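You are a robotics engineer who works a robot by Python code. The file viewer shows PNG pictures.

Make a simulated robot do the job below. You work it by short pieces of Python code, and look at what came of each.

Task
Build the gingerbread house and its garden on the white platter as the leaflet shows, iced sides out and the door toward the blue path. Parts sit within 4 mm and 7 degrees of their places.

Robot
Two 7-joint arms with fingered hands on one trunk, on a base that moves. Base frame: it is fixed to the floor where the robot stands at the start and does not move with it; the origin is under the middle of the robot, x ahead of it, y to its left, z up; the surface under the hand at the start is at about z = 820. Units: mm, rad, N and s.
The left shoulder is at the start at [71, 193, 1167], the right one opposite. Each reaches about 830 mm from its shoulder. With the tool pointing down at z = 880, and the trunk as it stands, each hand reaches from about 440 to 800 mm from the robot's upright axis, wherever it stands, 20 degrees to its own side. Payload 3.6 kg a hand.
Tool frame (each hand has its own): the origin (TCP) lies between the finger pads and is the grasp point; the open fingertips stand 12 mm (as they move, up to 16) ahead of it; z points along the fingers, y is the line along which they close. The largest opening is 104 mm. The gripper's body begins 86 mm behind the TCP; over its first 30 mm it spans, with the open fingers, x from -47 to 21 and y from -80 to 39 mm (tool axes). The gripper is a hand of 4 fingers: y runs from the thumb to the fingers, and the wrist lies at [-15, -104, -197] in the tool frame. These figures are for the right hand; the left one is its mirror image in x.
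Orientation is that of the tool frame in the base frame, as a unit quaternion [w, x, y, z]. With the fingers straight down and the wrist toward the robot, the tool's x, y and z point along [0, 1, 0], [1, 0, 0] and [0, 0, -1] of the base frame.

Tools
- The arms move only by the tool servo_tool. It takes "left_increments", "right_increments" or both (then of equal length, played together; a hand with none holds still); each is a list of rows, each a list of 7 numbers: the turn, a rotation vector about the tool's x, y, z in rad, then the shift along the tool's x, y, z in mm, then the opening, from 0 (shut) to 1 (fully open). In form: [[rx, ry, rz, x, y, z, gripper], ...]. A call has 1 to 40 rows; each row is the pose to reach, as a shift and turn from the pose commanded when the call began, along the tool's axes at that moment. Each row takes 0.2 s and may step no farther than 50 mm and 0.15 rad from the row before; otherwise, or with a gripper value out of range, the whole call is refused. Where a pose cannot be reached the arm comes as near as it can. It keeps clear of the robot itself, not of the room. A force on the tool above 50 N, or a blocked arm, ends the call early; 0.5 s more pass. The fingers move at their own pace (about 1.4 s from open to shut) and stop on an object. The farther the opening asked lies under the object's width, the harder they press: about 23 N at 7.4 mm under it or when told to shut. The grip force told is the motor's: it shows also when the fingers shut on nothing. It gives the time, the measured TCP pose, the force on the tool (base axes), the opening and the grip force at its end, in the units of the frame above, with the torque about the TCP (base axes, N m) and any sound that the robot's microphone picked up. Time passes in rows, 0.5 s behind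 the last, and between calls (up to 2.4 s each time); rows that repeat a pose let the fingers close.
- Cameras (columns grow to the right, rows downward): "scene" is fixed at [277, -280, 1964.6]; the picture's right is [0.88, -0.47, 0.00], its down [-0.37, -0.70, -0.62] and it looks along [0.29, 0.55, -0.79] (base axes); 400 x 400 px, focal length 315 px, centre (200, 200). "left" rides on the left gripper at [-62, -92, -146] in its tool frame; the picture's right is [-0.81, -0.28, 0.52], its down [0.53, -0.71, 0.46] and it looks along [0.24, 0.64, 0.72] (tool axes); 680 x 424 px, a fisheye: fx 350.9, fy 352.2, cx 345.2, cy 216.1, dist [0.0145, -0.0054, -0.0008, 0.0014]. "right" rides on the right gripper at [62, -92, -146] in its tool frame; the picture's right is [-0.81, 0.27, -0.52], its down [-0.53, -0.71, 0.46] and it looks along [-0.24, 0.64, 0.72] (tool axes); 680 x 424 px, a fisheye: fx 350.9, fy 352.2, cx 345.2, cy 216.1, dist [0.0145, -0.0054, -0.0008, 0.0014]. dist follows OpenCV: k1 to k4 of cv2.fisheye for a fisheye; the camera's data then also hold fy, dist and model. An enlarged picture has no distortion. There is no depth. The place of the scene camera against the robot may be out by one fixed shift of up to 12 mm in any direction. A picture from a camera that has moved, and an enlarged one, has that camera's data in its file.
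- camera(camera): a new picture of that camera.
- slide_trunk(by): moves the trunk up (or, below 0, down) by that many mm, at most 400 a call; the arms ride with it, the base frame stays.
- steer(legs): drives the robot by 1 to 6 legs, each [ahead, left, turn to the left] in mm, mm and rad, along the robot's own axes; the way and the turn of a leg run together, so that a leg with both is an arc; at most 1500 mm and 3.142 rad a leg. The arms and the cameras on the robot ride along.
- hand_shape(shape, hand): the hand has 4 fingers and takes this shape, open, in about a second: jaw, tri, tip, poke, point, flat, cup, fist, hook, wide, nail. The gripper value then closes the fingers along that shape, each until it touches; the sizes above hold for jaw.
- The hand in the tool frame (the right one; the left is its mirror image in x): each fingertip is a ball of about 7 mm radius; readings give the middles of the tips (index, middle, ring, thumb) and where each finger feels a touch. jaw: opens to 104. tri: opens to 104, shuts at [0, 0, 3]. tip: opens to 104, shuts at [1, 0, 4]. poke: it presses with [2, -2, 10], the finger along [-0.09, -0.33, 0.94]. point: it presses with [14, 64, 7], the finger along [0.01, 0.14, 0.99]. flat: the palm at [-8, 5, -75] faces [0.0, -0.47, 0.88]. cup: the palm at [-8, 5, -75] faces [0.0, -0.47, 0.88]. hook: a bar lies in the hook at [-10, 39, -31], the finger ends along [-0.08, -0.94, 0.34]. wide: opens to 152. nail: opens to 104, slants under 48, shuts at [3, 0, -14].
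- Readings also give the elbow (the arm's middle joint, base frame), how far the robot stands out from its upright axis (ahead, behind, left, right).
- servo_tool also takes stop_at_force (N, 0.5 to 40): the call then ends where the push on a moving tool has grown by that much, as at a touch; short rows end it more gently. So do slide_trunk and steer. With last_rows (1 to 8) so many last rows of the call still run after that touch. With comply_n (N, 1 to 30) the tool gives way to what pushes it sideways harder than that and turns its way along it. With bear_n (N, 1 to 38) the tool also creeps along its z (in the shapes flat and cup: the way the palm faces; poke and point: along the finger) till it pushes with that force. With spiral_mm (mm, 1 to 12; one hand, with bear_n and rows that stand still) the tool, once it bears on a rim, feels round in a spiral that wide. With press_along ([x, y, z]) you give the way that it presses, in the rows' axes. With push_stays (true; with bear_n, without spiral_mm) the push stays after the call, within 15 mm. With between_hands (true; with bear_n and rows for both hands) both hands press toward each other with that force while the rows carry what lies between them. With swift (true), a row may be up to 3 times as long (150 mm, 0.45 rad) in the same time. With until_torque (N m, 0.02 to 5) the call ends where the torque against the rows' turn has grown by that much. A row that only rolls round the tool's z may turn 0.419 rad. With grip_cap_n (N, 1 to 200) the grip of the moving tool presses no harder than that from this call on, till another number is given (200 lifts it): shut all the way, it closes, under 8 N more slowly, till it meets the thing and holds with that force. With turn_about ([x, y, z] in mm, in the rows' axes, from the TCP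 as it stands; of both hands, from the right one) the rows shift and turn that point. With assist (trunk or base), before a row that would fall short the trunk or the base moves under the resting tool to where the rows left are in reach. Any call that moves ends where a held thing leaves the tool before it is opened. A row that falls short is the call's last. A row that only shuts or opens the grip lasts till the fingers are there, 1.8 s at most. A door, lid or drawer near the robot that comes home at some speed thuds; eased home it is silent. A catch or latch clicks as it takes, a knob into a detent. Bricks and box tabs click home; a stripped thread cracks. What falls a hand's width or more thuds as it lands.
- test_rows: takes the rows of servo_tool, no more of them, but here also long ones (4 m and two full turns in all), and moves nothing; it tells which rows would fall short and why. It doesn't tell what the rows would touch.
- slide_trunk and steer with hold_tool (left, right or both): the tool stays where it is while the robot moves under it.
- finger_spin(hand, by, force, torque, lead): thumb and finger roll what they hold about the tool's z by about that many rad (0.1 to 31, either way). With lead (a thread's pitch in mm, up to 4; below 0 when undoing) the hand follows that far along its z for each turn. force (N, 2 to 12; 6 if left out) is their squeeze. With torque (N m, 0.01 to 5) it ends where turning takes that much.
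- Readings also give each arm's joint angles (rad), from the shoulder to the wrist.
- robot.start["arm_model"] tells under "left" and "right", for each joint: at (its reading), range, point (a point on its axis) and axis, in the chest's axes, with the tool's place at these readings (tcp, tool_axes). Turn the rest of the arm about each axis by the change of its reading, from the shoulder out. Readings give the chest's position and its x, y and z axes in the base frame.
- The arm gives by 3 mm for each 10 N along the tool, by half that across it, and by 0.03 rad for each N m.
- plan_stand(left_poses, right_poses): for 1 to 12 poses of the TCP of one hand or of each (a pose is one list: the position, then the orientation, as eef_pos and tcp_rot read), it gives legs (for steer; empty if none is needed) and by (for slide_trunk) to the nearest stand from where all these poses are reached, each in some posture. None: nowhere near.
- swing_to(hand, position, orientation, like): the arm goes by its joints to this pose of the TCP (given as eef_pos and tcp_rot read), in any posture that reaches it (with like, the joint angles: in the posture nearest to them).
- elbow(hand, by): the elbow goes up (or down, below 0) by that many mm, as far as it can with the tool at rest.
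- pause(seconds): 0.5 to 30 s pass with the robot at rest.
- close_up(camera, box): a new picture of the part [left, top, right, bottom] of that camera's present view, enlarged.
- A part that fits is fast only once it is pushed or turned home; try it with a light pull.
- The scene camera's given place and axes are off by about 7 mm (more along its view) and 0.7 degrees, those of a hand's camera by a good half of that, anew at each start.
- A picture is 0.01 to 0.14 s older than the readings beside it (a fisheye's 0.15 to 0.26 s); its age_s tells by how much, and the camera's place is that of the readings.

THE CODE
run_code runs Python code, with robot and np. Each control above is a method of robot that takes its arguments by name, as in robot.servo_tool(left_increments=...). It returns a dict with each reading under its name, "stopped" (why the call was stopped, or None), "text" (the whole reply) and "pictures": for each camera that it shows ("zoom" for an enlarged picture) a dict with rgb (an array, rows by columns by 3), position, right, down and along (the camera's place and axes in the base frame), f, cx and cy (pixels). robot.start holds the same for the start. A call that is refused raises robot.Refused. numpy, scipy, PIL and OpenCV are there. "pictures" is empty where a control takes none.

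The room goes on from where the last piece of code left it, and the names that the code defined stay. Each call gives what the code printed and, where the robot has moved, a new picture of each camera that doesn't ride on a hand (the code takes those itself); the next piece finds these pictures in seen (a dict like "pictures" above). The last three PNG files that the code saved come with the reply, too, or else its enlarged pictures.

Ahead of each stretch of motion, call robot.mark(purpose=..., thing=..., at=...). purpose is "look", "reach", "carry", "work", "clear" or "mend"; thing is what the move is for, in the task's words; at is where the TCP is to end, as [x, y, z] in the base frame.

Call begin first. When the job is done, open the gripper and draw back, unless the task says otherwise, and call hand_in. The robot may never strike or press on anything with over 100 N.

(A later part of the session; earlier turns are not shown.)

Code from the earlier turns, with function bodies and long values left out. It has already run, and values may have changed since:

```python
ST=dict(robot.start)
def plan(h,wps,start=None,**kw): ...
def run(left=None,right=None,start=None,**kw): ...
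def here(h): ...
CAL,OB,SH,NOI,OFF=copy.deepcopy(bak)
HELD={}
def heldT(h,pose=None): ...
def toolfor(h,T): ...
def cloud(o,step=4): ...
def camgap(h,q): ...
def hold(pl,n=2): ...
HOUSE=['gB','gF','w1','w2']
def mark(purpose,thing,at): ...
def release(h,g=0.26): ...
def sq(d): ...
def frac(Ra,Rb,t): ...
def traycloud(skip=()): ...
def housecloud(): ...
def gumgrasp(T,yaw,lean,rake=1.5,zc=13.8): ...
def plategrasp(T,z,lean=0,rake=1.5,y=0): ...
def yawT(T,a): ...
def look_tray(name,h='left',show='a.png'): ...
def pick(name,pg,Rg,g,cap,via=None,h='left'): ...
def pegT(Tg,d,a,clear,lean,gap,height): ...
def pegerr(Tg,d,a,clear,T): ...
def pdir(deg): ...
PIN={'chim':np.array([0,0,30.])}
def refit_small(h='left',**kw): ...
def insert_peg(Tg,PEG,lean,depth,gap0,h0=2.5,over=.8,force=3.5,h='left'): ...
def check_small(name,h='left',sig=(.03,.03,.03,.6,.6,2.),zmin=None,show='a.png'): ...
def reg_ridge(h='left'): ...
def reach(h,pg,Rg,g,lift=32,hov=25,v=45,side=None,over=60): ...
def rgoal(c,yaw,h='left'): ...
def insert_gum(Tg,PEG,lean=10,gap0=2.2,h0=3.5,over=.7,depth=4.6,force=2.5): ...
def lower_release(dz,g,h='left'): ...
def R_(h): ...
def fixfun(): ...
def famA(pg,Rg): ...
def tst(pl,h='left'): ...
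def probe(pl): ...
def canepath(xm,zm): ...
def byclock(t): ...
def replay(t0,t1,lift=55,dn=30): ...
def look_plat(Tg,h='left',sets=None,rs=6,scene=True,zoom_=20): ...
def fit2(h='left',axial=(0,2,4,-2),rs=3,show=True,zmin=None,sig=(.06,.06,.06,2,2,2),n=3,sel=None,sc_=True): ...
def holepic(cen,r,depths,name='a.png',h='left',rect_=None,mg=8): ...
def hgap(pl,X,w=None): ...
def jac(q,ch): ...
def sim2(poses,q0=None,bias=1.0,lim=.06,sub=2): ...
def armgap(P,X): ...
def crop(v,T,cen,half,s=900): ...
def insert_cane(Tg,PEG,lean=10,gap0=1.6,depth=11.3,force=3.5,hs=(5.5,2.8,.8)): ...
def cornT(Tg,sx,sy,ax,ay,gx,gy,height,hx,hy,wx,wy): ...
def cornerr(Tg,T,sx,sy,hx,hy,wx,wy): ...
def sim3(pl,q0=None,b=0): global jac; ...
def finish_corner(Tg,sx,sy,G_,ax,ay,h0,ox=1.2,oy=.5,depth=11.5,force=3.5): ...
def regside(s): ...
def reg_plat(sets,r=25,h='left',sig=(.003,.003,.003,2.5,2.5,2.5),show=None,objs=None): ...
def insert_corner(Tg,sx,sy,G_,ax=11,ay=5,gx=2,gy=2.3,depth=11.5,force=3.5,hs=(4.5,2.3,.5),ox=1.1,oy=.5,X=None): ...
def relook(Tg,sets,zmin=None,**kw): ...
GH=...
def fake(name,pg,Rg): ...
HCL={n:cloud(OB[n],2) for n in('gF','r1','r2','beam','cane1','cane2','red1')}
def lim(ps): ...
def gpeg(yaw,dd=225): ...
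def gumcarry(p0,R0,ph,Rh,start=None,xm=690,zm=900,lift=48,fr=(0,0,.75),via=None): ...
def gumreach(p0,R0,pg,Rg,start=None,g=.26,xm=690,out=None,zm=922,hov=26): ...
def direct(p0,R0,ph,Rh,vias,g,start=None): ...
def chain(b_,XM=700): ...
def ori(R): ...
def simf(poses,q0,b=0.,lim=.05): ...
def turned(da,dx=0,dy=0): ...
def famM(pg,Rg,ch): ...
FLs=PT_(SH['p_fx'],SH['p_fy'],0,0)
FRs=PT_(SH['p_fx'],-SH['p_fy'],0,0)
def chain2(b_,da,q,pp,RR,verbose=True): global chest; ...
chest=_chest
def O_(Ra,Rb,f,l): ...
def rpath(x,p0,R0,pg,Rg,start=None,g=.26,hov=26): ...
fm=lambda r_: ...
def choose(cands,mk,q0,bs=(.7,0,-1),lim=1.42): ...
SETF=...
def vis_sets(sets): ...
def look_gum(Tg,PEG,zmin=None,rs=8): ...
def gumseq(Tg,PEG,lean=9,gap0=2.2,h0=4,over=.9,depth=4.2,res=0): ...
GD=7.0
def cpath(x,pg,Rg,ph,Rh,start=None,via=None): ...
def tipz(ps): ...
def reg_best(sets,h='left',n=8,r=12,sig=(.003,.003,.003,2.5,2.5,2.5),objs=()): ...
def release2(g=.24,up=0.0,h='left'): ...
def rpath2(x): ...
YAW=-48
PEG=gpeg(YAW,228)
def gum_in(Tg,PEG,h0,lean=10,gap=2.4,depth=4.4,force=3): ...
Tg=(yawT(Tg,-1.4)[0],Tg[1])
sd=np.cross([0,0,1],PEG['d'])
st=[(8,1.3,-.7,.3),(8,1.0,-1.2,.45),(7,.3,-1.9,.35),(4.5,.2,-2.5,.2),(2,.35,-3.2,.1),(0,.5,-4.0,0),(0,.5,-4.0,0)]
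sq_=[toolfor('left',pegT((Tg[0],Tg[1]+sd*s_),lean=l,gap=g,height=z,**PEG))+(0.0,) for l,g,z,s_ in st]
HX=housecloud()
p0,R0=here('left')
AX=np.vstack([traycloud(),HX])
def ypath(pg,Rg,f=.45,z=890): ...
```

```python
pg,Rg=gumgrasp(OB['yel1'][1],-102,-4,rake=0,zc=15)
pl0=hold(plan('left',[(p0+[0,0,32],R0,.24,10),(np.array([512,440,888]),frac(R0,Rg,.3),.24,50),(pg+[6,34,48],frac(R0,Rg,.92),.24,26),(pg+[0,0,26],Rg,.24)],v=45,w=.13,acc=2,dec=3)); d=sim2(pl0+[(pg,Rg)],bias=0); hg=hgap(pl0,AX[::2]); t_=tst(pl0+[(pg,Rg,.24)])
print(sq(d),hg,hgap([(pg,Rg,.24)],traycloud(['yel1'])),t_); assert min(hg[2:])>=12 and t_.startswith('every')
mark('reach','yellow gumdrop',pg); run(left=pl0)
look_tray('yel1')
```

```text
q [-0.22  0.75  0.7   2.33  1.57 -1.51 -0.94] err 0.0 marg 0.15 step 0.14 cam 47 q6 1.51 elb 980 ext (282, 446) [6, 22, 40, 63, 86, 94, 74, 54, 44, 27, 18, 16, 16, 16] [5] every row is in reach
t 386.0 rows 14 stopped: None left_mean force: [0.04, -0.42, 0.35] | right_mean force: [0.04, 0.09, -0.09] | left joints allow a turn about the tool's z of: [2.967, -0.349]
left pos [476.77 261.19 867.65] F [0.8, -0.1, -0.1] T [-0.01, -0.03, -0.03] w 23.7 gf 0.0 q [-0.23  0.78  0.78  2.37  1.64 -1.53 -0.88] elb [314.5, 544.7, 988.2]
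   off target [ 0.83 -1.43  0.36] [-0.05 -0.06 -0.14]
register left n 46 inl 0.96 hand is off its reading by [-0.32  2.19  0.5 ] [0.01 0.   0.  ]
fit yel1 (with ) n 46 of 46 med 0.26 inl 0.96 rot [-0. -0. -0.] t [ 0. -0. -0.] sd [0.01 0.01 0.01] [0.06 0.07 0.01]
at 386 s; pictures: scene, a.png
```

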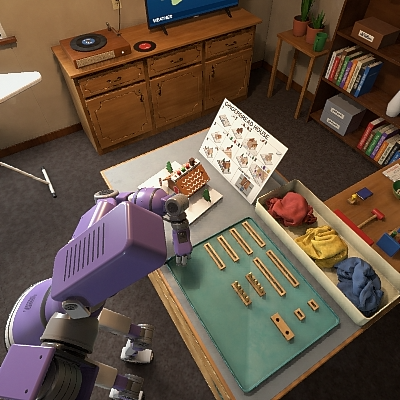

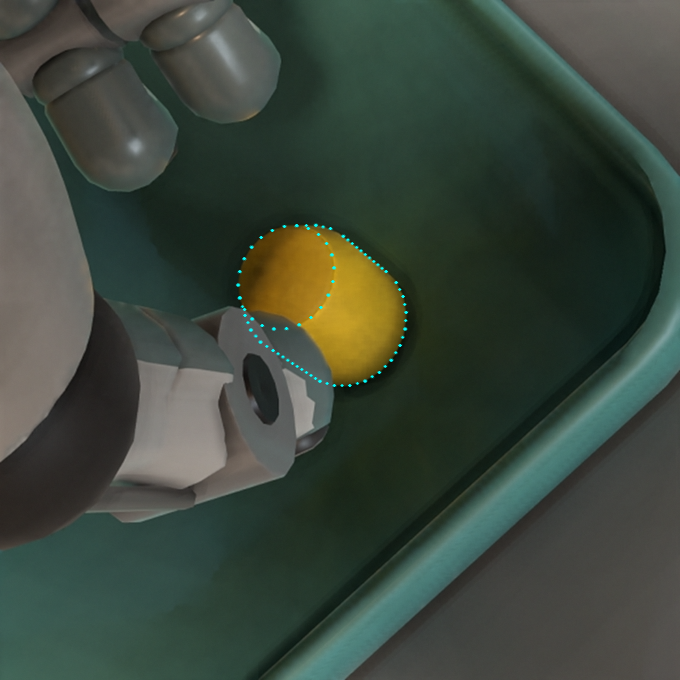

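```python
pg,Rg=gumgrasp(OB['yel1'][1],-102,-4,rake=0,zc=15); PIN['yel1']=np.array([0,0,15.])
pick('yel1',pg,Rg,.24,7)
T=refit_small(); print(T)
p0,R0=here('left'); q0=np.array(ST['left_joint angles']); CH=chest(); AY=np.vstack([traycloud(['yel1']),HX])
def ycarry(ph,Rh): return hold(plan('left',[(p0+[0,0,22],R0,0,6),(p0+[6,22,46],frac(R0,Rh,.08),0,22),(np.array([515,430,892]),frac(R0,Rh,.75),0,50),(ph+[-4,-12,24],Rh,0,18),(ph,Rh,0)],v=42,w=.12,acc=2.5,dec=3))
for YAW in(-75,-60,-50,-40):
    PEG=gpeg(YAW,228); Tg=rgoal(GH['FR'],YAW); ph,Rh=toolfor('left',pegT(Tg,lean=9,gap=2.3,height=7,**PEG))
    ins=[toolfor('left',pegT(Tg,lean=l,gap=g_,height=z_,**PEG))+(w_,) for l,g_,z_,w_ in((9,2.2,7,.12),(9,-.7,-1.8,.12),(0,.5,-3.5,.12),(0,.5,-3.5,.24))]
    pl=ycarry(ph,Rh); d=sim2(pl,bias=0); d2=sim2(ins,q0=d['q'],bias=0); print(YAW,hgap(ins,HX),lim(ins[-1]),sq(d),round(camgap('left',d['q'])),d2['cam'],min(hgap(pl,AY[::2],12)[2:]),tst(pl))
```

```text
t 387.3 rows 5 stopped: None left joints allow a turn about the tool's z of: [3.142, -0.524]
left pos [476.03 262.51 842.81] F [-0.4, -0.1, 0.9] T [0.0, -0.01, 0.02] w 23.7 gf 0.1 q [-0.22  0.74  0.7   2.33  1.57 -1.5  -0.94] elb [303.0, 536.0, 979.9]
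   off target [ 0.09 -0.11  1.52] [-0.05  0.03 -0.09]
closed t 388.6 touch [[-6.0, 9.2, 3.8], [4.6, 7.9, 5.4], None, [-0.3, -7.6, 2.9]] w 10.6 gf 7.0 F [0.2, 0.6, -0.1]
fit held yel1 n 34 of 35 med 0.13 inl 1.00 rot [0.02 0.02 0.07] t [ 0.02 -0.07 -0.11] sd [0.58 0.34 2.67] [0.21 0.66 0.96]
   axis in tool [-0.06  0.01 -1.  ] pinch point off [ 0.3   2.08 -0.6 ] turned by [ 0.85 -0.54  3.88] tilt 0.7
   pinch centre in tool [0.24 2.88 2.91] touch y 2.24 -> shift along view 0.11
(array([[ 1.  ,  0.08,  0.01],
       [-0.08,  1.  , -0.01],
       [-0.01,  0.01,  1.  ]]), array([475.48, 259.89, 824.83]))
-75 [21, 14, 8, 8] beam 8 q [-0.32  0.62  1.37  1.59  1.75 -1.74 -1.47] err 0.0 marg 0.15 step 0.16 cam 34 q6 1.52 elb 984 ext (283, 462) 39 36 21 every row is in reach
-60 [20, 16, 8, 8] r1 8 q [-0.32  0.51  1.41  1.72  1.68 -1.61 -1.26] err 0.0 marg 0.15 step 0.17 cam 43 q6 1.52 elb 979 ext (283, 436) 45 43 20 every row is in reach
-50 [18, 17, 7, 7] r1 7 q [-0.32  0.44  1.42  1.81  1.62 -1.52 -1.1 ] err 0.0 marg 0.15 step 0.16 cam 50 q6 1.52 elb 972 ext (282, 417) 53 51 18 every row is in reach
-40 [17, 16, 7, 7] r1 7 q [-0.31  0.37  1.43  1.91  1.53 -1.43 -0.94] err 0.0 marg 0.15 step 0.15 cam 53 q6 1.43 elb 964 ext (282, 396) 62 61 17 every row is in reach
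at 389 s; pictures: scene, a.png
```

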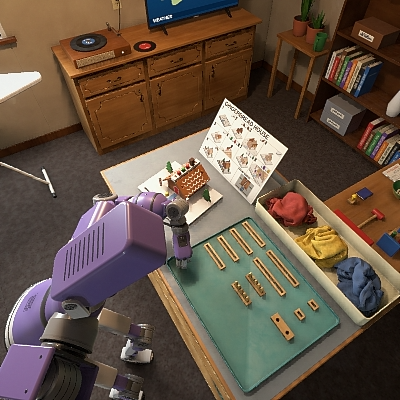

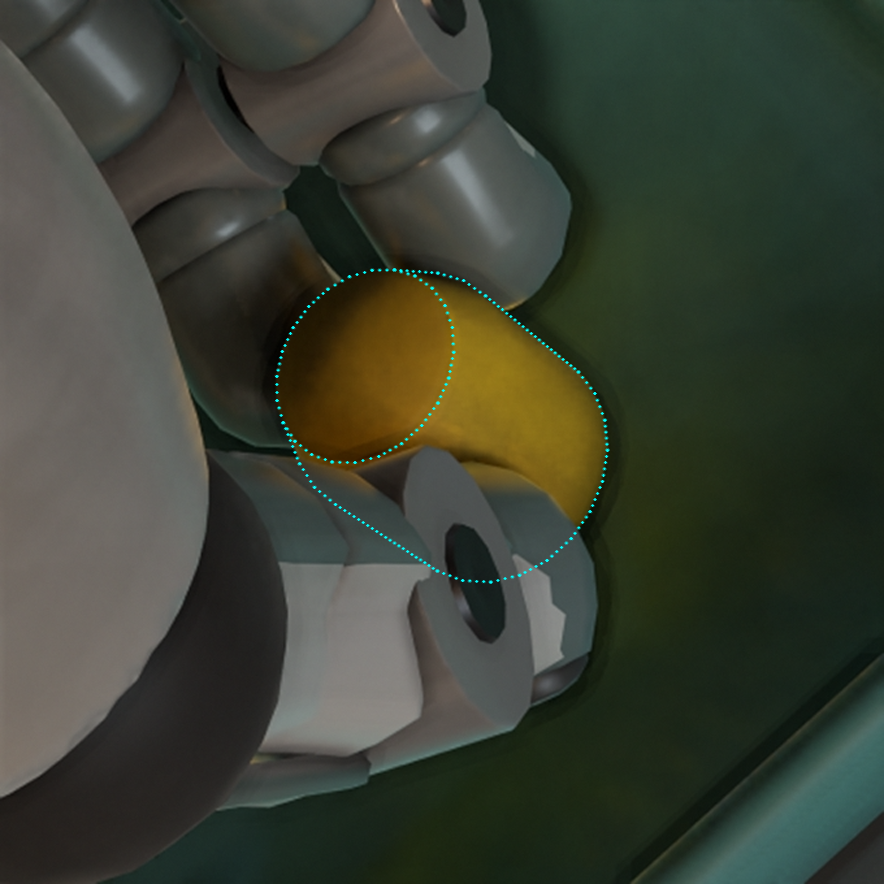

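```python
YAW=-45; PEG=gpeg(YAW,228); Tg=rgoal(GH['FR'],YAW); ph,Rh=toolfor('left',pegT(Tg,lean=10,gap=2.3,height=7,**PEG)); pl=ycarry(ph,Rh)
hg=hgap(pl,AY[::2],12); print(hg); assert min(hg[2:])>=12 and tst(pl).startswith('every')
mark('carry','yellow gumdrop',ph); run(left=pl)
print('camgap',camgap('left',np.array(ST['left_joint angles'])),ST['left_fingertips'])
T=look_gum(Tg,PEG)
```

```text
[16, 32, 45, 47, 58, 74, 90, 98, 75, 55, 31, 22, 18, 18, 18]
t 391.8 rows 15 stopped: None left_mean force: [0.19, -0.08, 0.12] | left_touch: [[-4.9, 7.9, 4.1], [4.7, 8.0, 5.0], -, [-0.4, -6.7, 4.3]] | right_mean force: [0.0, 0.02, 0.07] | left joints allow a turn about the tool's z of: [2.618, -2.269]
left pos [545.7  530.34 860.76] F [-0.6, 0.1, -0.4] T [0.0, 0.02, -0.01] w 6.8 gf 6.0 q [-0.32  0.39  1.43  1.87  1.58 -1.46 -1.04] elb [196.3, 516.5, 966.2]
   off target [-0.1   0.03 -2.57] [ 0.21 -0.06 -0.04]
camgap 58.22160414319239 [[-9.3, 11.8, 3.7], [9.2, 11.5, 4.6], [25.5, -4.4, -65.8], [-1.0, -13.2, 3.1]]
register left n 307 inl 0.94 hand is off its reading by [-1.08 -0.33 -1.49] [-0.11  0.03  0.11]
fit held yel1 n 29 of 29 med 0.22 inl 1.00 rot [-0.09  0.01  0.54] t [ 0.1  -0.05 -0.13] sd [0.68 0.48 2.68] [0.84 0.27 0.85]
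   axis in tool [-0.06  0.01 -1.  ] pinch point off [ 0.08 -0.06  0.5 ] turned by [-0.18 -0.14 -0.18] tilt 10.0
   pinch centre in tool [0.37 2.87 3.49] touch y 2.22 -> shift along view -0.23
   low edge: gap 1.06 side 0.14 height 2.61 | lean along 10.0 across -0.1 yaw 0.2 | centre off [ 0.35 -0.24  4.17]
at 392 s; pictures: scene, a.png
```

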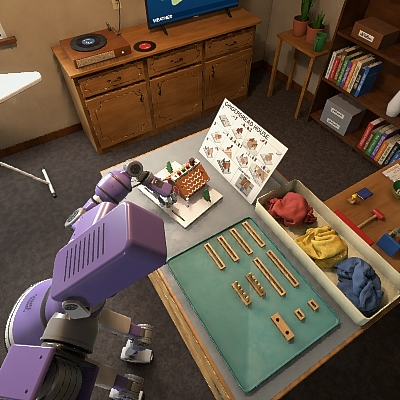

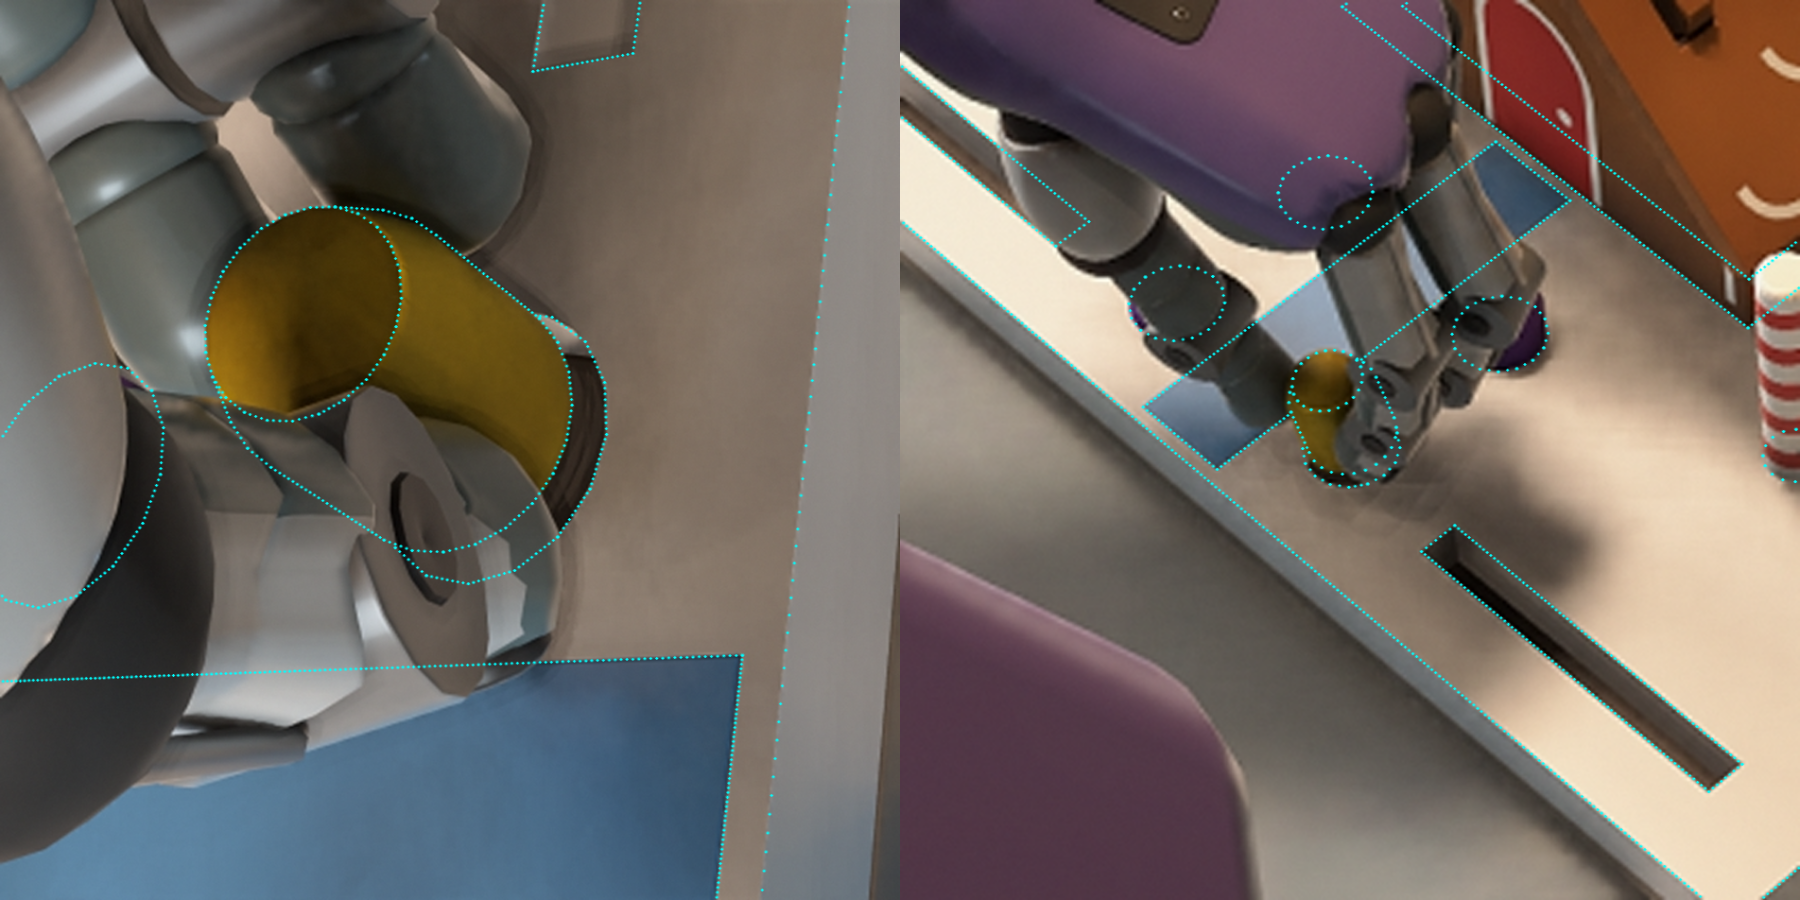

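```python
st=[(10,1.3,1.0),(10,1.2,-.6),(10,.5,-1.5),(8,-.1,-2.1),(5.5,0,-2.7),(3,.25,-3.4),(1.5,.4,-4.1),(1.5,.4,-4.1)]
sq_=[toolfor('left',pegT(Tg,lean=l,gap=g,height=z,**PEG))+(0.0,) for l,g,z in st]; hg=hgap(sq_,HX,10); print(hg,[tipz(p_) for p_ in sq_]); assert min(hg)>=5
mark('carry','yellow gumdrop',sq_[-1][0]); r=run(left=sq_,stop_at_force=3)
T=look_gum(Tg,PEG,zmin=837.6,rs=5)
```

```text
[17, 16, 17, 16, 15, 12, 10, 10] [7.5, 5.9, 5.0, 4.5, 4.1, 3.0, 1.7, 1.7]
t 393.7 rows 8 stopped: None left_touch: [[-5.1, 9.3, 3.7], [5.5, 8.5, 5.1], -, [2.1, -7.2, 2.9]] | left joints allow a turn about the tool's z of: [2.443, -2.094]
left pos [547.85 530.03 855.65] F [1.5, -0.6, 2.8] T [-0.07, 0.0, -0.03] w 9.9 gf 7.5 q [-0.35  0.48  1.38  1.8   1.57 -1.51 -0.94] elb [215.9, 532.6, 980.7]
   off target [ 1.07 -0.2   3.85] [-0.2  -0.01  0.27]
register left n 301 inl 0.91 hand is off its reading by [-1.49  0.21 -1.25] [ 0.13 -0.13 -0.12]
fit held yel1 n 23 of 23 med 0.21 inl 0.87 rot [-0.1  -0.12  0.09] t [ 0. -0. -0.] sd [0.61 0.96 3.06] [0.91 0.3  1.15]
   axis in tool [-0.02  0.04 -1.  ] pinch point off [-0.24 -0.08 -1.18] turned by [ 2.09 -2.35 -1.86] tilt 1.6
   pinch centre in tool [0.15 2.67 2.24] touch y 2.62 -> shift along view 0.71
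   low edge: gap -0.56 side 0.10 height -0.50 | lean along -1.6 across -0.1 yaw 1.9 | centre off [-1.08  0.18 -0.75]
at 394 s; pictures: scene, a.png
```

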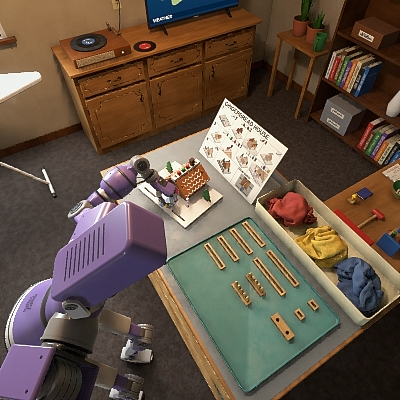

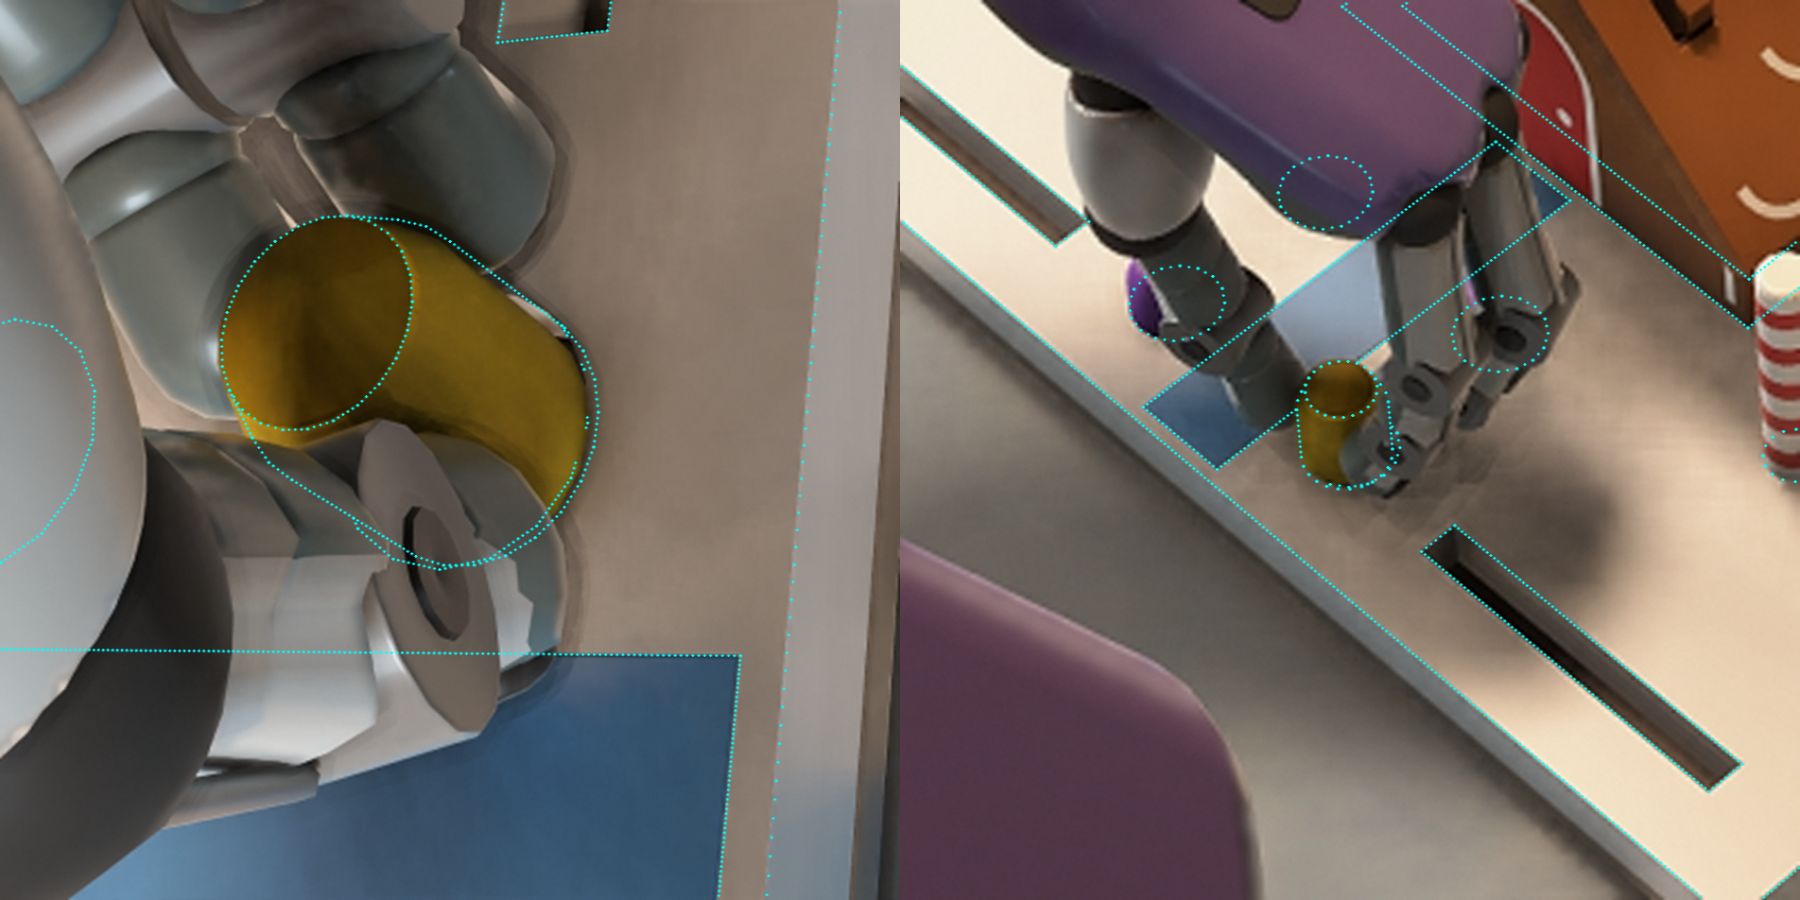

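```python
Tg=(yawT(Tg,1.9)[0],Tg[1])
st=[(-1,.3,.7),(-.5,.9,.3),(0,.9,-.8),(0,.7,-1.9),(0,.6,-3.0),(0,.6,-3.0)]
sq_=[toolfor('left',pegT(Tg,lean=l,gap=g,height=z,**PEG))+(0.0,) for l,g,z in st]; print(hgap(sq_,HX,10),[tipz(p_) for p_ in sq_])
r=run(left=sq_,stop_at_force=3.5)
T=look_gum(Tg,PEG,zmin=837.6,rs=5)
```

```text
[10, 11, 12, 12, 12, 12] [5.8, 5.6, 4.6, 3.5, 2.4, 2.4]
t 395.0 rows 6 stopped: None left_touch: [[-5.6, 9.0, 2.8], [4.5, 8.2, 5.0], -, [0.3, -6.6, 3.1]] | left joints allow a turn about the tool's z of: [2.443, -2.094]
left pos [547.8  529.39 852.31] F [-0.6, 0.2, -0.1] T [-0.02, 0.0, 0.0] w 10.6 gf 6.9 q [-0.34  0.46  1.38  1.81  1.57 -1.5  -0.97] elb [215.0, 528.1, 976.8]
   off target [ 0.78 -0.96  0.22] [-0.23  0.1   0.05]
register left n 310 inl 0.93 hand is off its reading by [-1.03  0.7   0.35] [ 0.08  0.   -0.06]
fit held yel1 n 29 of 29 med 0.16 inl 1.00 rot [-0.01 -0.05  0.18] t [ 0.01 -0.01 -0.01] sd [0.51 0.75 2.92] [0.93 0.29 1.09]
   axis in tool [-0.03  0.05 -1.  ] pinch point off [-0.31 -0.89 -1.26] turned by [0.12 0.68 1.06] tilt 0.6
   pinch centre in tool [0.01 2.15 1.54] touch y 2.68 -> shift along view 1.32
   low edge: gap 0.33 side -0.06 height -2.29 | lean along 0.4 across 0.4 yaw -1.0 | centre off [-0.18  0.11 -2.24]
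at 395 s; pictures: scene, a.png
```

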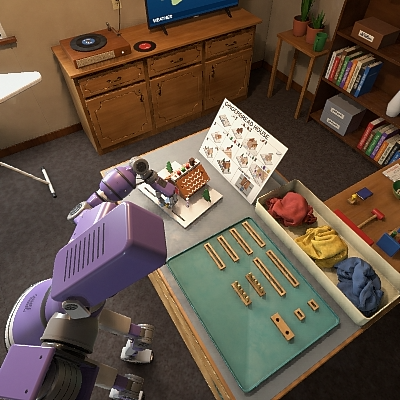

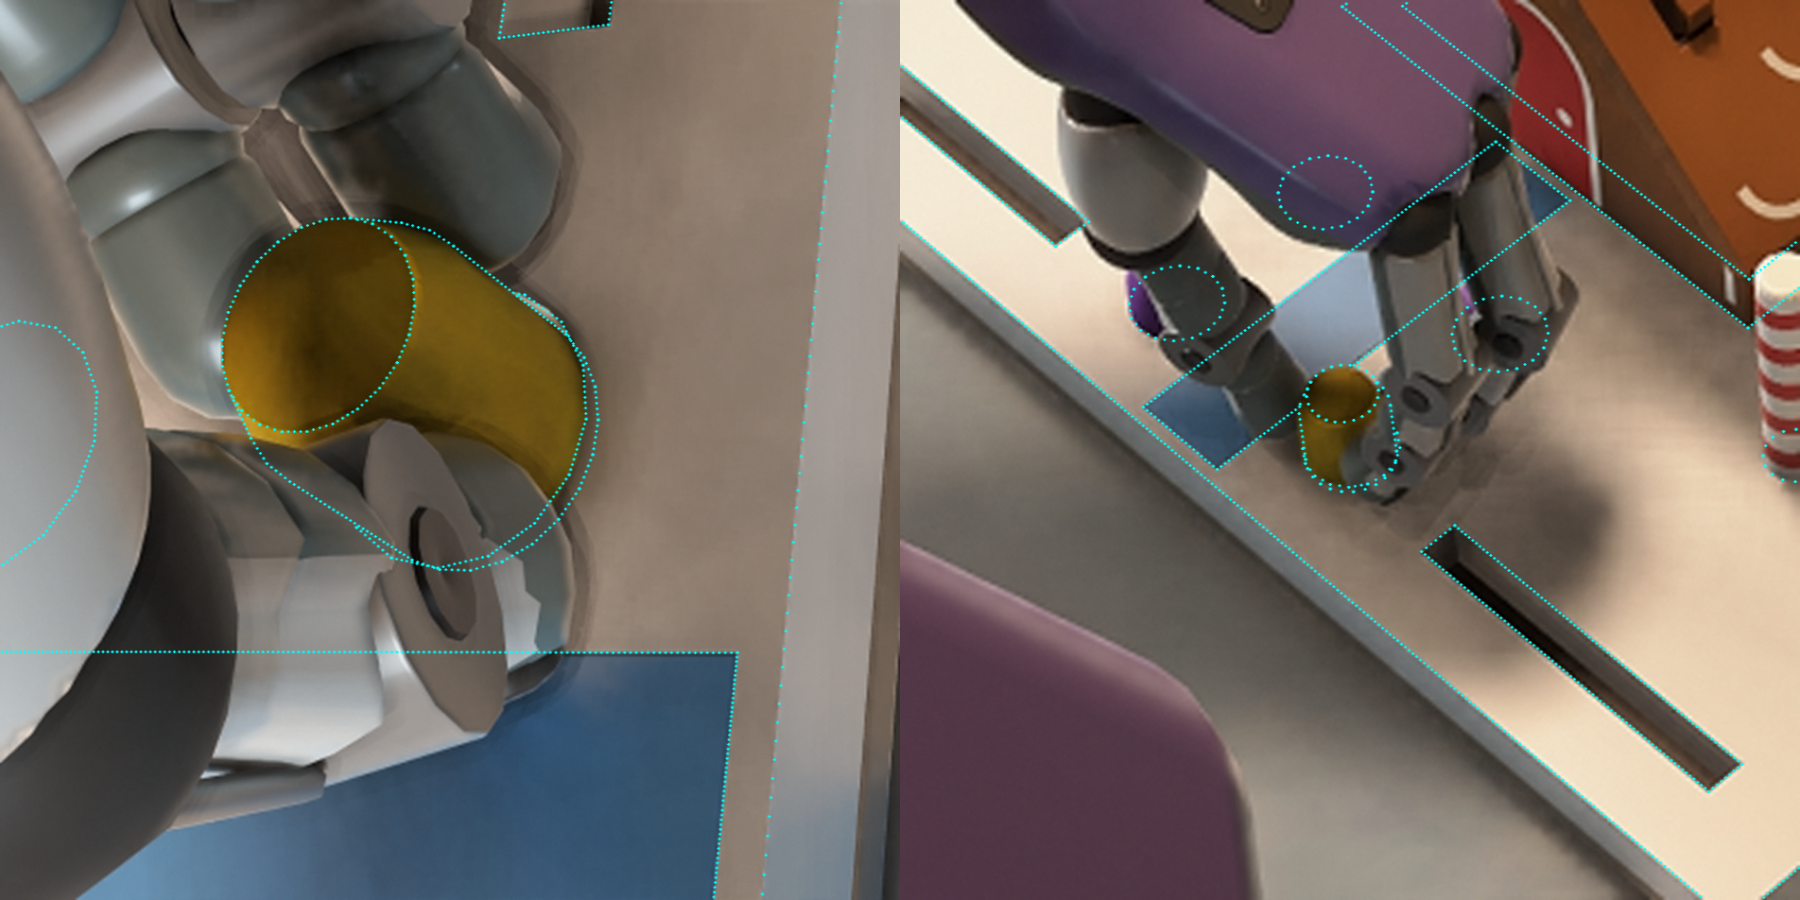

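```python
lower_release(1.2,.24); mark('clear','yellow gumdrop',here('left')[0]+[0,0,32])
OB['yel1']=('gum',(np.eye(3),GH['FR']-[0,0,GD])); HOUSE.append('yel1'); HX=housecloud()
reg_plat(vis_sets(SETF)); check_small('yel1',zmin=838)
FEN=dict(hx=SH['f_t'],hy=SH['f_hl'],wx=SH['p_gw'],wy=SH['p_fhy'])
cp_,cR_=chest(); SHO=jac(np.array(ST['left_joint angles']),chest())[2][1]; print(SHO)
def ext(ps): return round(np.linalg.norm(ps[0]+ps[1]@np.array([15,-104,-197.])-SHO))
HCL.update({n:cloud(OB[n],2) for n in('yel1','yel2','pur1','pur2')})
for nm,Ts in(('L',FLs),('R',FRs)):
  for lean in(0,-10,-18):
    for rake in(0,4,8):
        pg,Rg=plategrasp(OB['fence1'][1],24,lean,rake); fake('fence1',pg,Rg)
        ins=[toolfor('left',cornT(Ts,-1,1,*s,**FEN))+(w_,) for s,w_ in(((8,1.5,2,2.5,7),.05),((8,1.5,-.6,-.6,-2),.05),((0,0,.5,1,-6),.05),((0,0,.5,1,-12),.05),((0,0,.5,1,-12),.2))]
        print(nm,lean,rake,[lim(p_) for p_ in ins],[ext(p_) for p_ in ins[::2]])
HELD.pop('left');
```

```text
t 396.9 None w 27.6 touch [None, None, None, [-3.2, -25.8, 12.4]] F [-0.1, 0.0, 3.3] []
register left n 262 inl 0.93 hand is off its reading by [-1.15  0.92 -1.18] [ 0.07  0.01 -0.06]
fit yel1 n 90 of 92 med 0.31 inl 0.96 rot [0.33 0.09 0.04] t [-0.28 -0.3   0.65] sd [0.42 0.48 1.53] [0.26 0.15 0.24]
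   yel1 off its place by [-0.36 -0.2   0.65] tilt 0.3
[ 272.52  278.84 1157.66]
L 0 0 ['cane2 24', 'cane2 23', 'cane2 12', 'cane2 12', 'cane2 7'] [373, 386, 387]
L 0 4 ['cane2 27', 'cane2 26', 'cane2 15', 'cane2 15', 'cane2 10'] [369, 380, 381]
L 0 8 ['cane2 30', 'cane2 30', 'cane2 18', 'cane2 18', 'cane2 13'] [366, 375, 377]
L -10 0 ['cane2 25', 'cane2 24', 'cane2 12', 'cane2 12', 'cane2 7'] [403, 414, 415]
L -10 4 ['cane2 28', 'cane2 27', 'cane2 14', 'cane2 14', 'cane2 10'] [398, 407, 409]
L -10 8 ['cane2 30', 'cane2 31', 'cane2 18', 'cane2 17', 'cane2 13'] [395, 402, 403]
L -18 0 ['cane2 25', 'cane2 25', 'cane2 12', 'cane2 12', 'cane2 8'] [428, 437, 439]
L -18 4 ['cane2 28', 'cane2 28', 'cane2 15', 'cane2 15', 'cane2 11'] [423, 430, 432]
L -18 8 ['cane2 30', 'cane2 32', 'cane2 18', 'cane2 18', 'cane2 14'] [418, 424, 426]
R 0 0 ['cane1 24', 'cane1 23', 'cane1 12', 'cane1 12', 'cane1 7'] [251, 273, 275]
R 0 4 ['cane1 27', 'cane1 27', 'cane1 14', 'cane1 14', 'cane1 10'] [246, 264, 267]
R 0 8 ['cane1 29', 'cane1 30', 'cane1 18', 'cane1 17', 'cane1 13'] [242, 257, 260]
R -10 0 ['cane1 24', 'cane1 24', 'cane1 13', 'cane1 13', 'cane1 8'] [271, 289, 292]
R -10 4 ['cane1 27', 'cane1 27', 'cane1 16', 'cane1 15', 'cane1 11'] [265, 281, 283]
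R -10 8 ['cane1 29', 'cane1 30', 'cane1 18', 'cane1 18', 'cane1 14'] [260, 274, 276]
R -18 0 ['cane1 24', 'cane1 23', 'cane1 12', 'cane1 12', 'cane1 7'] [290, 306, 308]
R -18 4 ['cane1 27', 'cane1 27', 'cane1 14', 'cane1 14', 'cane1 10'] [284, 297, 300]
R -18 8 ['cane1 30', 'cane1 30', 'cane1 18', 'cane1 17', 'cane1 13'] [279, 290, 293]
at 397 s; pictures: scene, a.png
```

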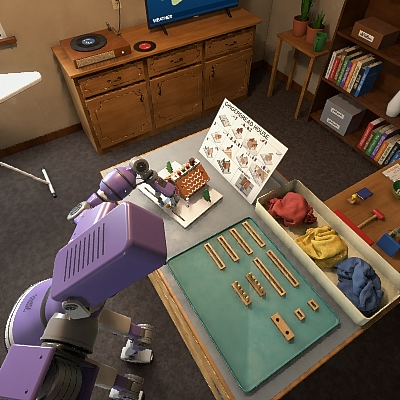

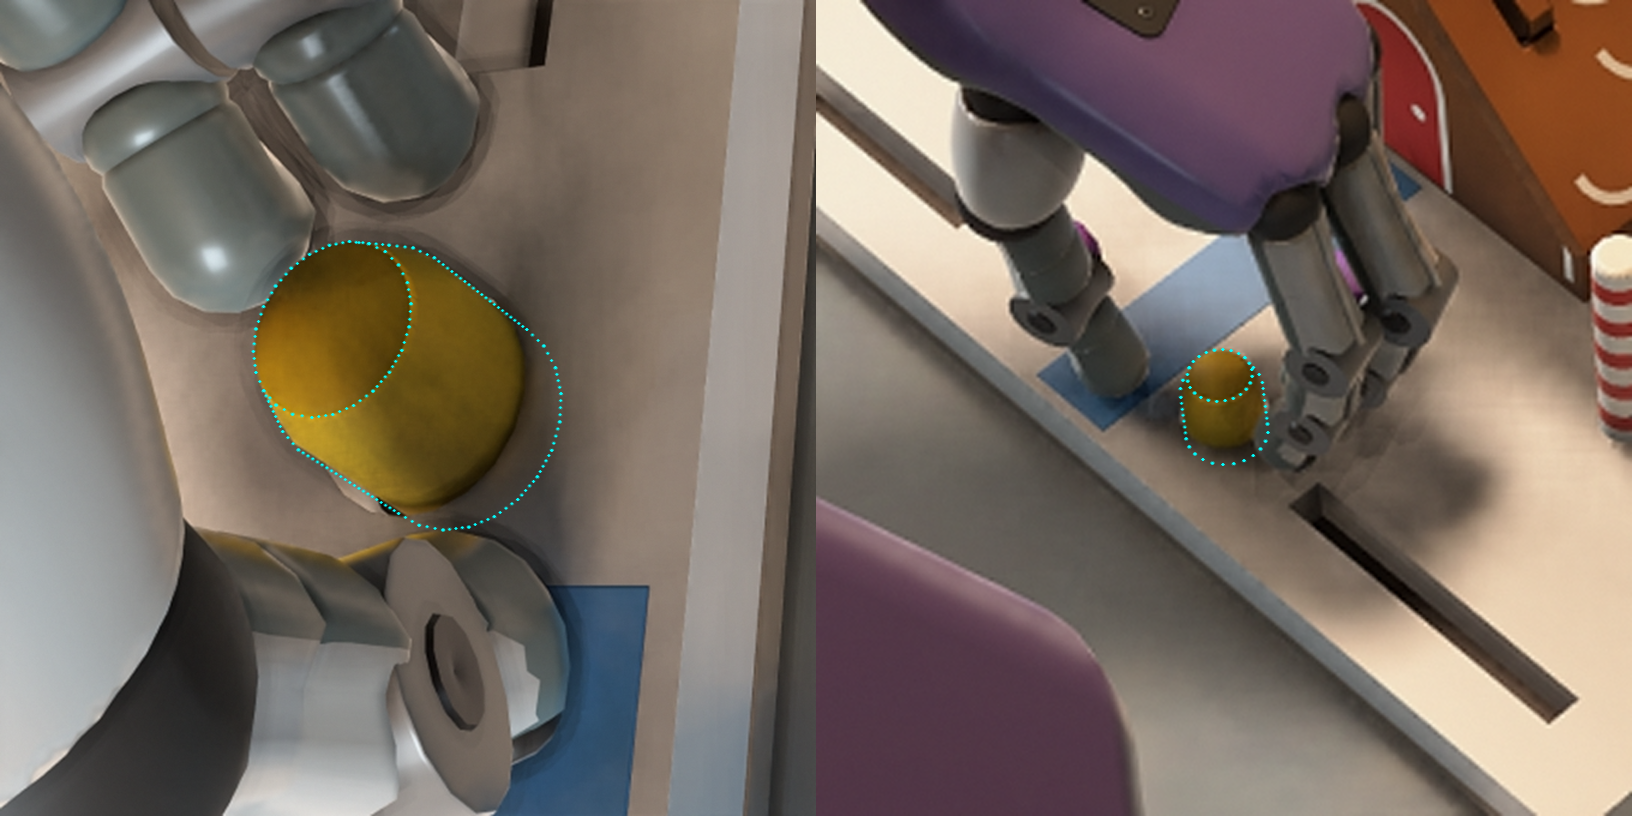

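```python
import inspect
print(FEN, FLs, FRs)
print(OB['fence1'], OB['fence2'])
print(HOUSE)
print(here('left'))
print(HELD, PIN.keys())
```

```text
{'hx': 3.8884193237184372, 'hy': 39.43794259547939, 'wx': 4.416626763145678, 'wy': 40.5131245720579} (array([[ 0.95, -0.3 ,  0.  ],
       [ 0.3 ,  0.95,  0.  ],
       [ 0.  ,  0.  ,  1.  ]]), array([509.86, 643.07, 837.42])) (array([[ 0.95, -0.3 ,  0.  ],
       [ 0.3 ,  0.95,  0.  ],
       [ 0.  ,  0.  ,  1.  ]]), array([567.49, 461.56, 837.42]))
('fence', (array([[ 1.  , -0.06,  0.  ],
       [ 0.06,  1.  ,  0.  ],
       [ 0.  ,  0.  ,  1.  ]]), array([622.54,  40.91, 822.8 ]))) ('fence', (array([[ 1.  , -0.06,  0.  ],
       [ 0.06,  1.  ,  0.  ],
       [ 0.  ,  0.  ,  1.  ]]), array([687.45,  44.86, 822.8 ])))
['gB', 'gF', 'w1', 'w2', 'beam', 'r1', 'r2', 'chim', 'red2', 'green', 'red1', 'cane1', 'cane2', 'tree1', 'tree2', 'yel2', 'pur1', 'pur2', 'yel1']
(array([546.73, 530.02, 851.01]), array([[ 0.71,  0.71,  0.02],
       [ 0.71, -0.71, -0.05],
       [-0.02,  0.04, -1.  ]]))
{} dict_keys(['chim', 'green', 'yel1', 'yel2', 'pur1', 'pur2', 'red1', 'red2', 'cane1', 'cane2', 'tree1', 'tree2'])
at 397 s; pictures: none, as the robot has not moved
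```

```python
import dis
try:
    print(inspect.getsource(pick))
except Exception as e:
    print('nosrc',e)
def brief(fn):
    out=[]
    for ins in dis.get_instructions(fn):
        if ins.opname in('RESUME','PUSH_NULL','PRECALL','CACHE','COPY_FREE_VARS','MAKE_CELL','POP_TOP'): continue
        if ins.starts_line: out.append('\n')
        a=ins.argrepr if ins.argrepr else ''
        op=ins.opname
        if op.startswith('LOAD'): 
            a=a.replace('NULL + ','').replace('NULL|self + ','')
            out.append(('.' if op in('LOAD_ATTR','LOAD_METHOD') else '')+(a if not a.startswith('<code') else '<fn>'))
        elif op.startswith('STORE'): out.append('=>'+a)
        elif op=='BINARY_OP': out.append('{'+a+'}')
        elif op.startswith('CALL'): out.append('call%s'%ins.arg)
        elif op=='KW_NAMES': out.append('kw'+str(fn.__code__.co_consts[ins.arg]))
        elif op=='BINARY_SUBSCR': out.append('[]')
        elif op.startswith('BUILD'): out.append(op[6:].lower()+str(ins.arg))
        else: out.append(op.lower()+(' '+a if a else ''))
    print('###',fn.__name__,' '.join(out))
for fn in (plan,pick,look_tray,plategrasp,fake,cornT,insert_corner,finish_corner,lower_release,release): brief(fn)
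```

```text
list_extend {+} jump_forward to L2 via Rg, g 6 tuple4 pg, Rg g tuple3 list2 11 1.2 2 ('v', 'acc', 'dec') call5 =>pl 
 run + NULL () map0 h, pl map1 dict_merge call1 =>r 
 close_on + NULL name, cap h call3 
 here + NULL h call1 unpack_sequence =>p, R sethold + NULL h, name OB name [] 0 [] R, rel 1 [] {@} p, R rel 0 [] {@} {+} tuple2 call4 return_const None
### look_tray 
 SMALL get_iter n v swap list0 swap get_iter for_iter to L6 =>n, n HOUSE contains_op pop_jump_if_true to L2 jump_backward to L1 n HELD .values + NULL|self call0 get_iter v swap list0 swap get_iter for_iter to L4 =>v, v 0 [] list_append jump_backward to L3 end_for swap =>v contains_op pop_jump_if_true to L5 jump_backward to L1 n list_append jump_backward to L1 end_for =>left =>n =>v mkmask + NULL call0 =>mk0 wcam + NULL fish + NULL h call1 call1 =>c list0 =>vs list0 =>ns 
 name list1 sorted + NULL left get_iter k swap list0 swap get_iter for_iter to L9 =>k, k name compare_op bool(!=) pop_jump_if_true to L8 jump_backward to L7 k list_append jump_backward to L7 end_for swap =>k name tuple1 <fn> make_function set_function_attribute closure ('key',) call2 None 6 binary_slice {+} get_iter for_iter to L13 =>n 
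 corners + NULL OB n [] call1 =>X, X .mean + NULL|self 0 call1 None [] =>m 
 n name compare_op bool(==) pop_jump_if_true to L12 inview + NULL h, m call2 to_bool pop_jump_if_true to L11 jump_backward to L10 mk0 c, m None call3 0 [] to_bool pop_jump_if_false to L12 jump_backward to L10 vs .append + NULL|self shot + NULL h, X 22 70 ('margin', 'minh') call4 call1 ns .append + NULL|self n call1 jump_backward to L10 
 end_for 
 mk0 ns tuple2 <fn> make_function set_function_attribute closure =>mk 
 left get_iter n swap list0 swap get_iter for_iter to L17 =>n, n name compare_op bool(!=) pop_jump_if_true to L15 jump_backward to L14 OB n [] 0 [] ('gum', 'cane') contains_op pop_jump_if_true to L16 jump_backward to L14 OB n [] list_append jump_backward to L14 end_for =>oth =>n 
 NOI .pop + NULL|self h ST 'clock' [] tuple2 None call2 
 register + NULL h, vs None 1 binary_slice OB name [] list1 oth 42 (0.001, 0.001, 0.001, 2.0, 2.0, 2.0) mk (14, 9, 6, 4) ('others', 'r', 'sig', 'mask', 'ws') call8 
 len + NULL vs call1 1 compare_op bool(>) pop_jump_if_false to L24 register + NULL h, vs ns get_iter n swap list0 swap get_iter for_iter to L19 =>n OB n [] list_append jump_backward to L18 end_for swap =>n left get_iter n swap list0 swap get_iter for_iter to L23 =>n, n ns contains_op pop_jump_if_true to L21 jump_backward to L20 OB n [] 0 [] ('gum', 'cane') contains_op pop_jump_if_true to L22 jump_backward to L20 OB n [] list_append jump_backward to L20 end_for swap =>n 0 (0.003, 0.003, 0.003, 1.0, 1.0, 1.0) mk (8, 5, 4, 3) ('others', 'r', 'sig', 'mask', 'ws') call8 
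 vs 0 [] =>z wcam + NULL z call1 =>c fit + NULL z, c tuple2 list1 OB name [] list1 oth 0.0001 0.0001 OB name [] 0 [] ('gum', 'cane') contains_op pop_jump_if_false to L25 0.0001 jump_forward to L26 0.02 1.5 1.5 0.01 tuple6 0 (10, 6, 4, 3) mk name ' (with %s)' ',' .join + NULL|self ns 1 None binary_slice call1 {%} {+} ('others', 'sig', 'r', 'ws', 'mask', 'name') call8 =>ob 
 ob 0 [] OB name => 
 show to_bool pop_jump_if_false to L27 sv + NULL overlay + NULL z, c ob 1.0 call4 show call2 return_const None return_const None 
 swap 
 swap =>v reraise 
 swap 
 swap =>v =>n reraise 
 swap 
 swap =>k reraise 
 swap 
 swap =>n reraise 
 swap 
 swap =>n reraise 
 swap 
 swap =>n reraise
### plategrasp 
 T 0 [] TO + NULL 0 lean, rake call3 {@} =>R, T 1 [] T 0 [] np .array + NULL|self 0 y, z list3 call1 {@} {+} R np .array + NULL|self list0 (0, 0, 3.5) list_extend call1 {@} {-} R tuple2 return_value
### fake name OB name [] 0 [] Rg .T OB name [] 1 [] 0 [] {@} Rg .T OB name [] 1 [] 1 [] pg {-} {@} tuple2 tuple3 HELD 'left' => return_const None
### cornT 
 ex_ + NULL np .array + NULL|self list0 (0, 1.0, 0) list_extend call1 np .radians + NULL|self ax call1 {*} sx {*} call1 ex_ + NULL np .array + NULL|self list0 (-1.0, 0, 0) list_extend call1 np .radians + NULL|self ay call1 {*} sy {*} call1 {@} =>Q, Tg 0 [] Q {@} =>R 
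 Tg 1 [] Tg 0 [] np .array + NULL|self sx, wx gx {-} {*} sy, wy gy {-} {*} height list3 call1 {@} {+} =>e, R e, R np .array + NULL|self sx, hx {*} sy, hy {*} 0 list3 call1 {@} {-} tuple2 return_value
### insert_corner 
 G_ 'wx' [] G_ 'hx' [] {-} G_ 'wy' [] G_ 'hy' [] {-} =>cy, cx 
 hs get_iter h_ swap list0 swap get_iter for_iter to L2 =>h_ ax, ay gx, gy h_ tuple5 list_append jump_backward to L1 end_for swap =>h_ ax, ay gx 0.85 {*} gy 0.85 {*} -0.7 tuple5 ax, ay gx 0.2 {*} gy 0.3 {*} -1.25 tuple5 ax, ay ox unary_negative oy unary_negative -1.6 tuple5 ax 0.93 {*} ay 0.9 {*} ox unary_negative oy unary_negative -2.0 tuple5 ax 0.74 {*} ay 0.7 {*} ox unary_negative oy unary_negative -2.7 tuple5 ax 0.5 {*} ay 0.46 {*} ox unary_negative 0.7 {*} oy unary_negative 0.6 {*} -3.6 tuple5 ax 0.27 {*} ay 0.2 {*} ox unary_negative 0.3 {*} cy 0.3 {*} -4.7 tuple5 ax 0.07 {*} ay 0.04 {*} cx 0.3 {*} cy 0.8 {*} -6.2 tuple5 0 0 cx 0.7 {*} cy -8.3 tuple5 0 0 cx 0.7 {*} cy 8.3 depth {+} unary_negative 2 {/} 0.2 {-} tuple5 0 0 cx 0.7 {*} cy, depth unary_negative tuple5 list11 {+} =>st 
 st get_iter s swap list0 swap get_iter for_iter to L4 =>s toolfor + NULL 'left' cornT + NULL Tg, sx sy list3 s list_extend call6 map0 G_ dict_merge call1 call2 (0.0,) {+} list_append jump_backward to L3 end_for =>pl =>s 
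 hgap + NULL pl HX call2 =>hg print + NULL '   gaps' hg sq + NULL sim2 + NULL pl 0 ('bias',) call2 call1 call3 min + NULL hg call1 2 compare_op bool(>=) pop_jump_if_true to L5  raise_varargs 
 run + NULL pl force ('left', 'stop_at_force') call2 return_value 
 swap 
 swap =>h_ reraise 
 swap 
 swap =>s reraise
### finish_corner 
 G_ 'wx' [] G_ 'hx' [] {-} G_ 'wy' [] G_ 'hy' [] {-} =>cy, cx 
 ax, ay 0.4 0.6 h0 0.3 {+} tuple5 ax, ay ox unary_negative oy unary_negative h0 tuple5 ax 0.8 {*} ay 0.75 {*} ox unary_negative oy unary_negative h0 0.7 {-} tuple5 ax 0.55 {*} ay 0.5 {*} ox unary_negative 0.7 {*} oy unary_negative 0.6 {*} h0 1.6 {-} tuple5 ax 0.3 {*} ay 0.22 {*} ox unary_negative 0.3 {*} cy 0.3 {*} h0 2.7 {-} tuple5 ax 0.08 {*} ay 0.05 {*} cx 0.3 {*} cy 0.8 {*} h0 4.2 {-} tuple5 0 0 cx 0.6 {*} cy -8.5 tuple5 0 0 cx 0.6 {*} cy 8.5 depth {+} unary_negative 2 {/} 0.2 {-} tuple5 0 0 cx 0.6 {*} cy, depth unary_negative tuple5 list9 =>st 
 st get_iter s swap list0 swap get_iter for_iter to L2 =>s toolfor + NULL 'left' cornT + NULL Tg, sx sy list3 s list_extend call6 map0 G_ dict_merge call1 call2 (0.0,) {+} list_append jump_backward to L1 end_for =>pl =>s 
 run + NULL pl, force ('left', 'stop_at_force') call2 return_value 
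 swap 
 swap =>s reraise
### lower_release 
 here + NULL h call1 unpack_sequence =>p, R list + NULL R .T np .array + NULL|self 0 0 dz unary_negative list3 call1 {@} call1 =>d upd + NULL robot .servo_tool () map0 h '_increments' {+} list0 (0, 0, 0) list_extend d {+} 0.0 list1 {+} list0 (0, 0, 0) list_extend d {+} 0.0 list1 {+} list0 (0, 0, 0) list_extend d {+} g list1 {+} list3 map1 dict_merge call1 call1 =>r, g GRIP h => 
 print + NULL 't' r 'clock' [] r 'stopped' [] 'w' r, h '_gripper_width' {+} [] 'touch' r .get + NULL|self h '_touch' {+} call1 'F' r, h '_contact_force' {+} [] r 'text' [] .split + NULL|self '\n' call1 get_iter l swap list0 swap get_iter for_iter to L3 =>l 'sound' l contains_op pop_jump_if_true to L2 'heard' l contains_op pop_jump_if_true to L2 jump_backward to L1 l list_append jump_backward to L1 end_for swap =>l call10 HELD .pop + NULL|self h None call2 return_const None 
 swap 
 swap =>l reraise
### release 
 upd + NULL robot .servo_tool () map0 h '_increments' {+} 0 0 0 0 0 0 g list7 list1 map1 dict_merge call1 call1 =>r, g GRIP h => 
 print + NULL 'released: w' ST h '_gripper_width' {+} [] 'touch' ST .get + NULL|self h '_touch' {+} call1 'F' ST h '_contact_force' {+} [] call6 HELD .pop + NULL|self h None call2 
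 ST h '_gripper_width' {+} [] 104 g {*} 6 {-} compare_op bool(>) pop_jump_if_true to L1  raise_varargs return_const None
at 397 s; pictures: none, as the robot has not moved
```

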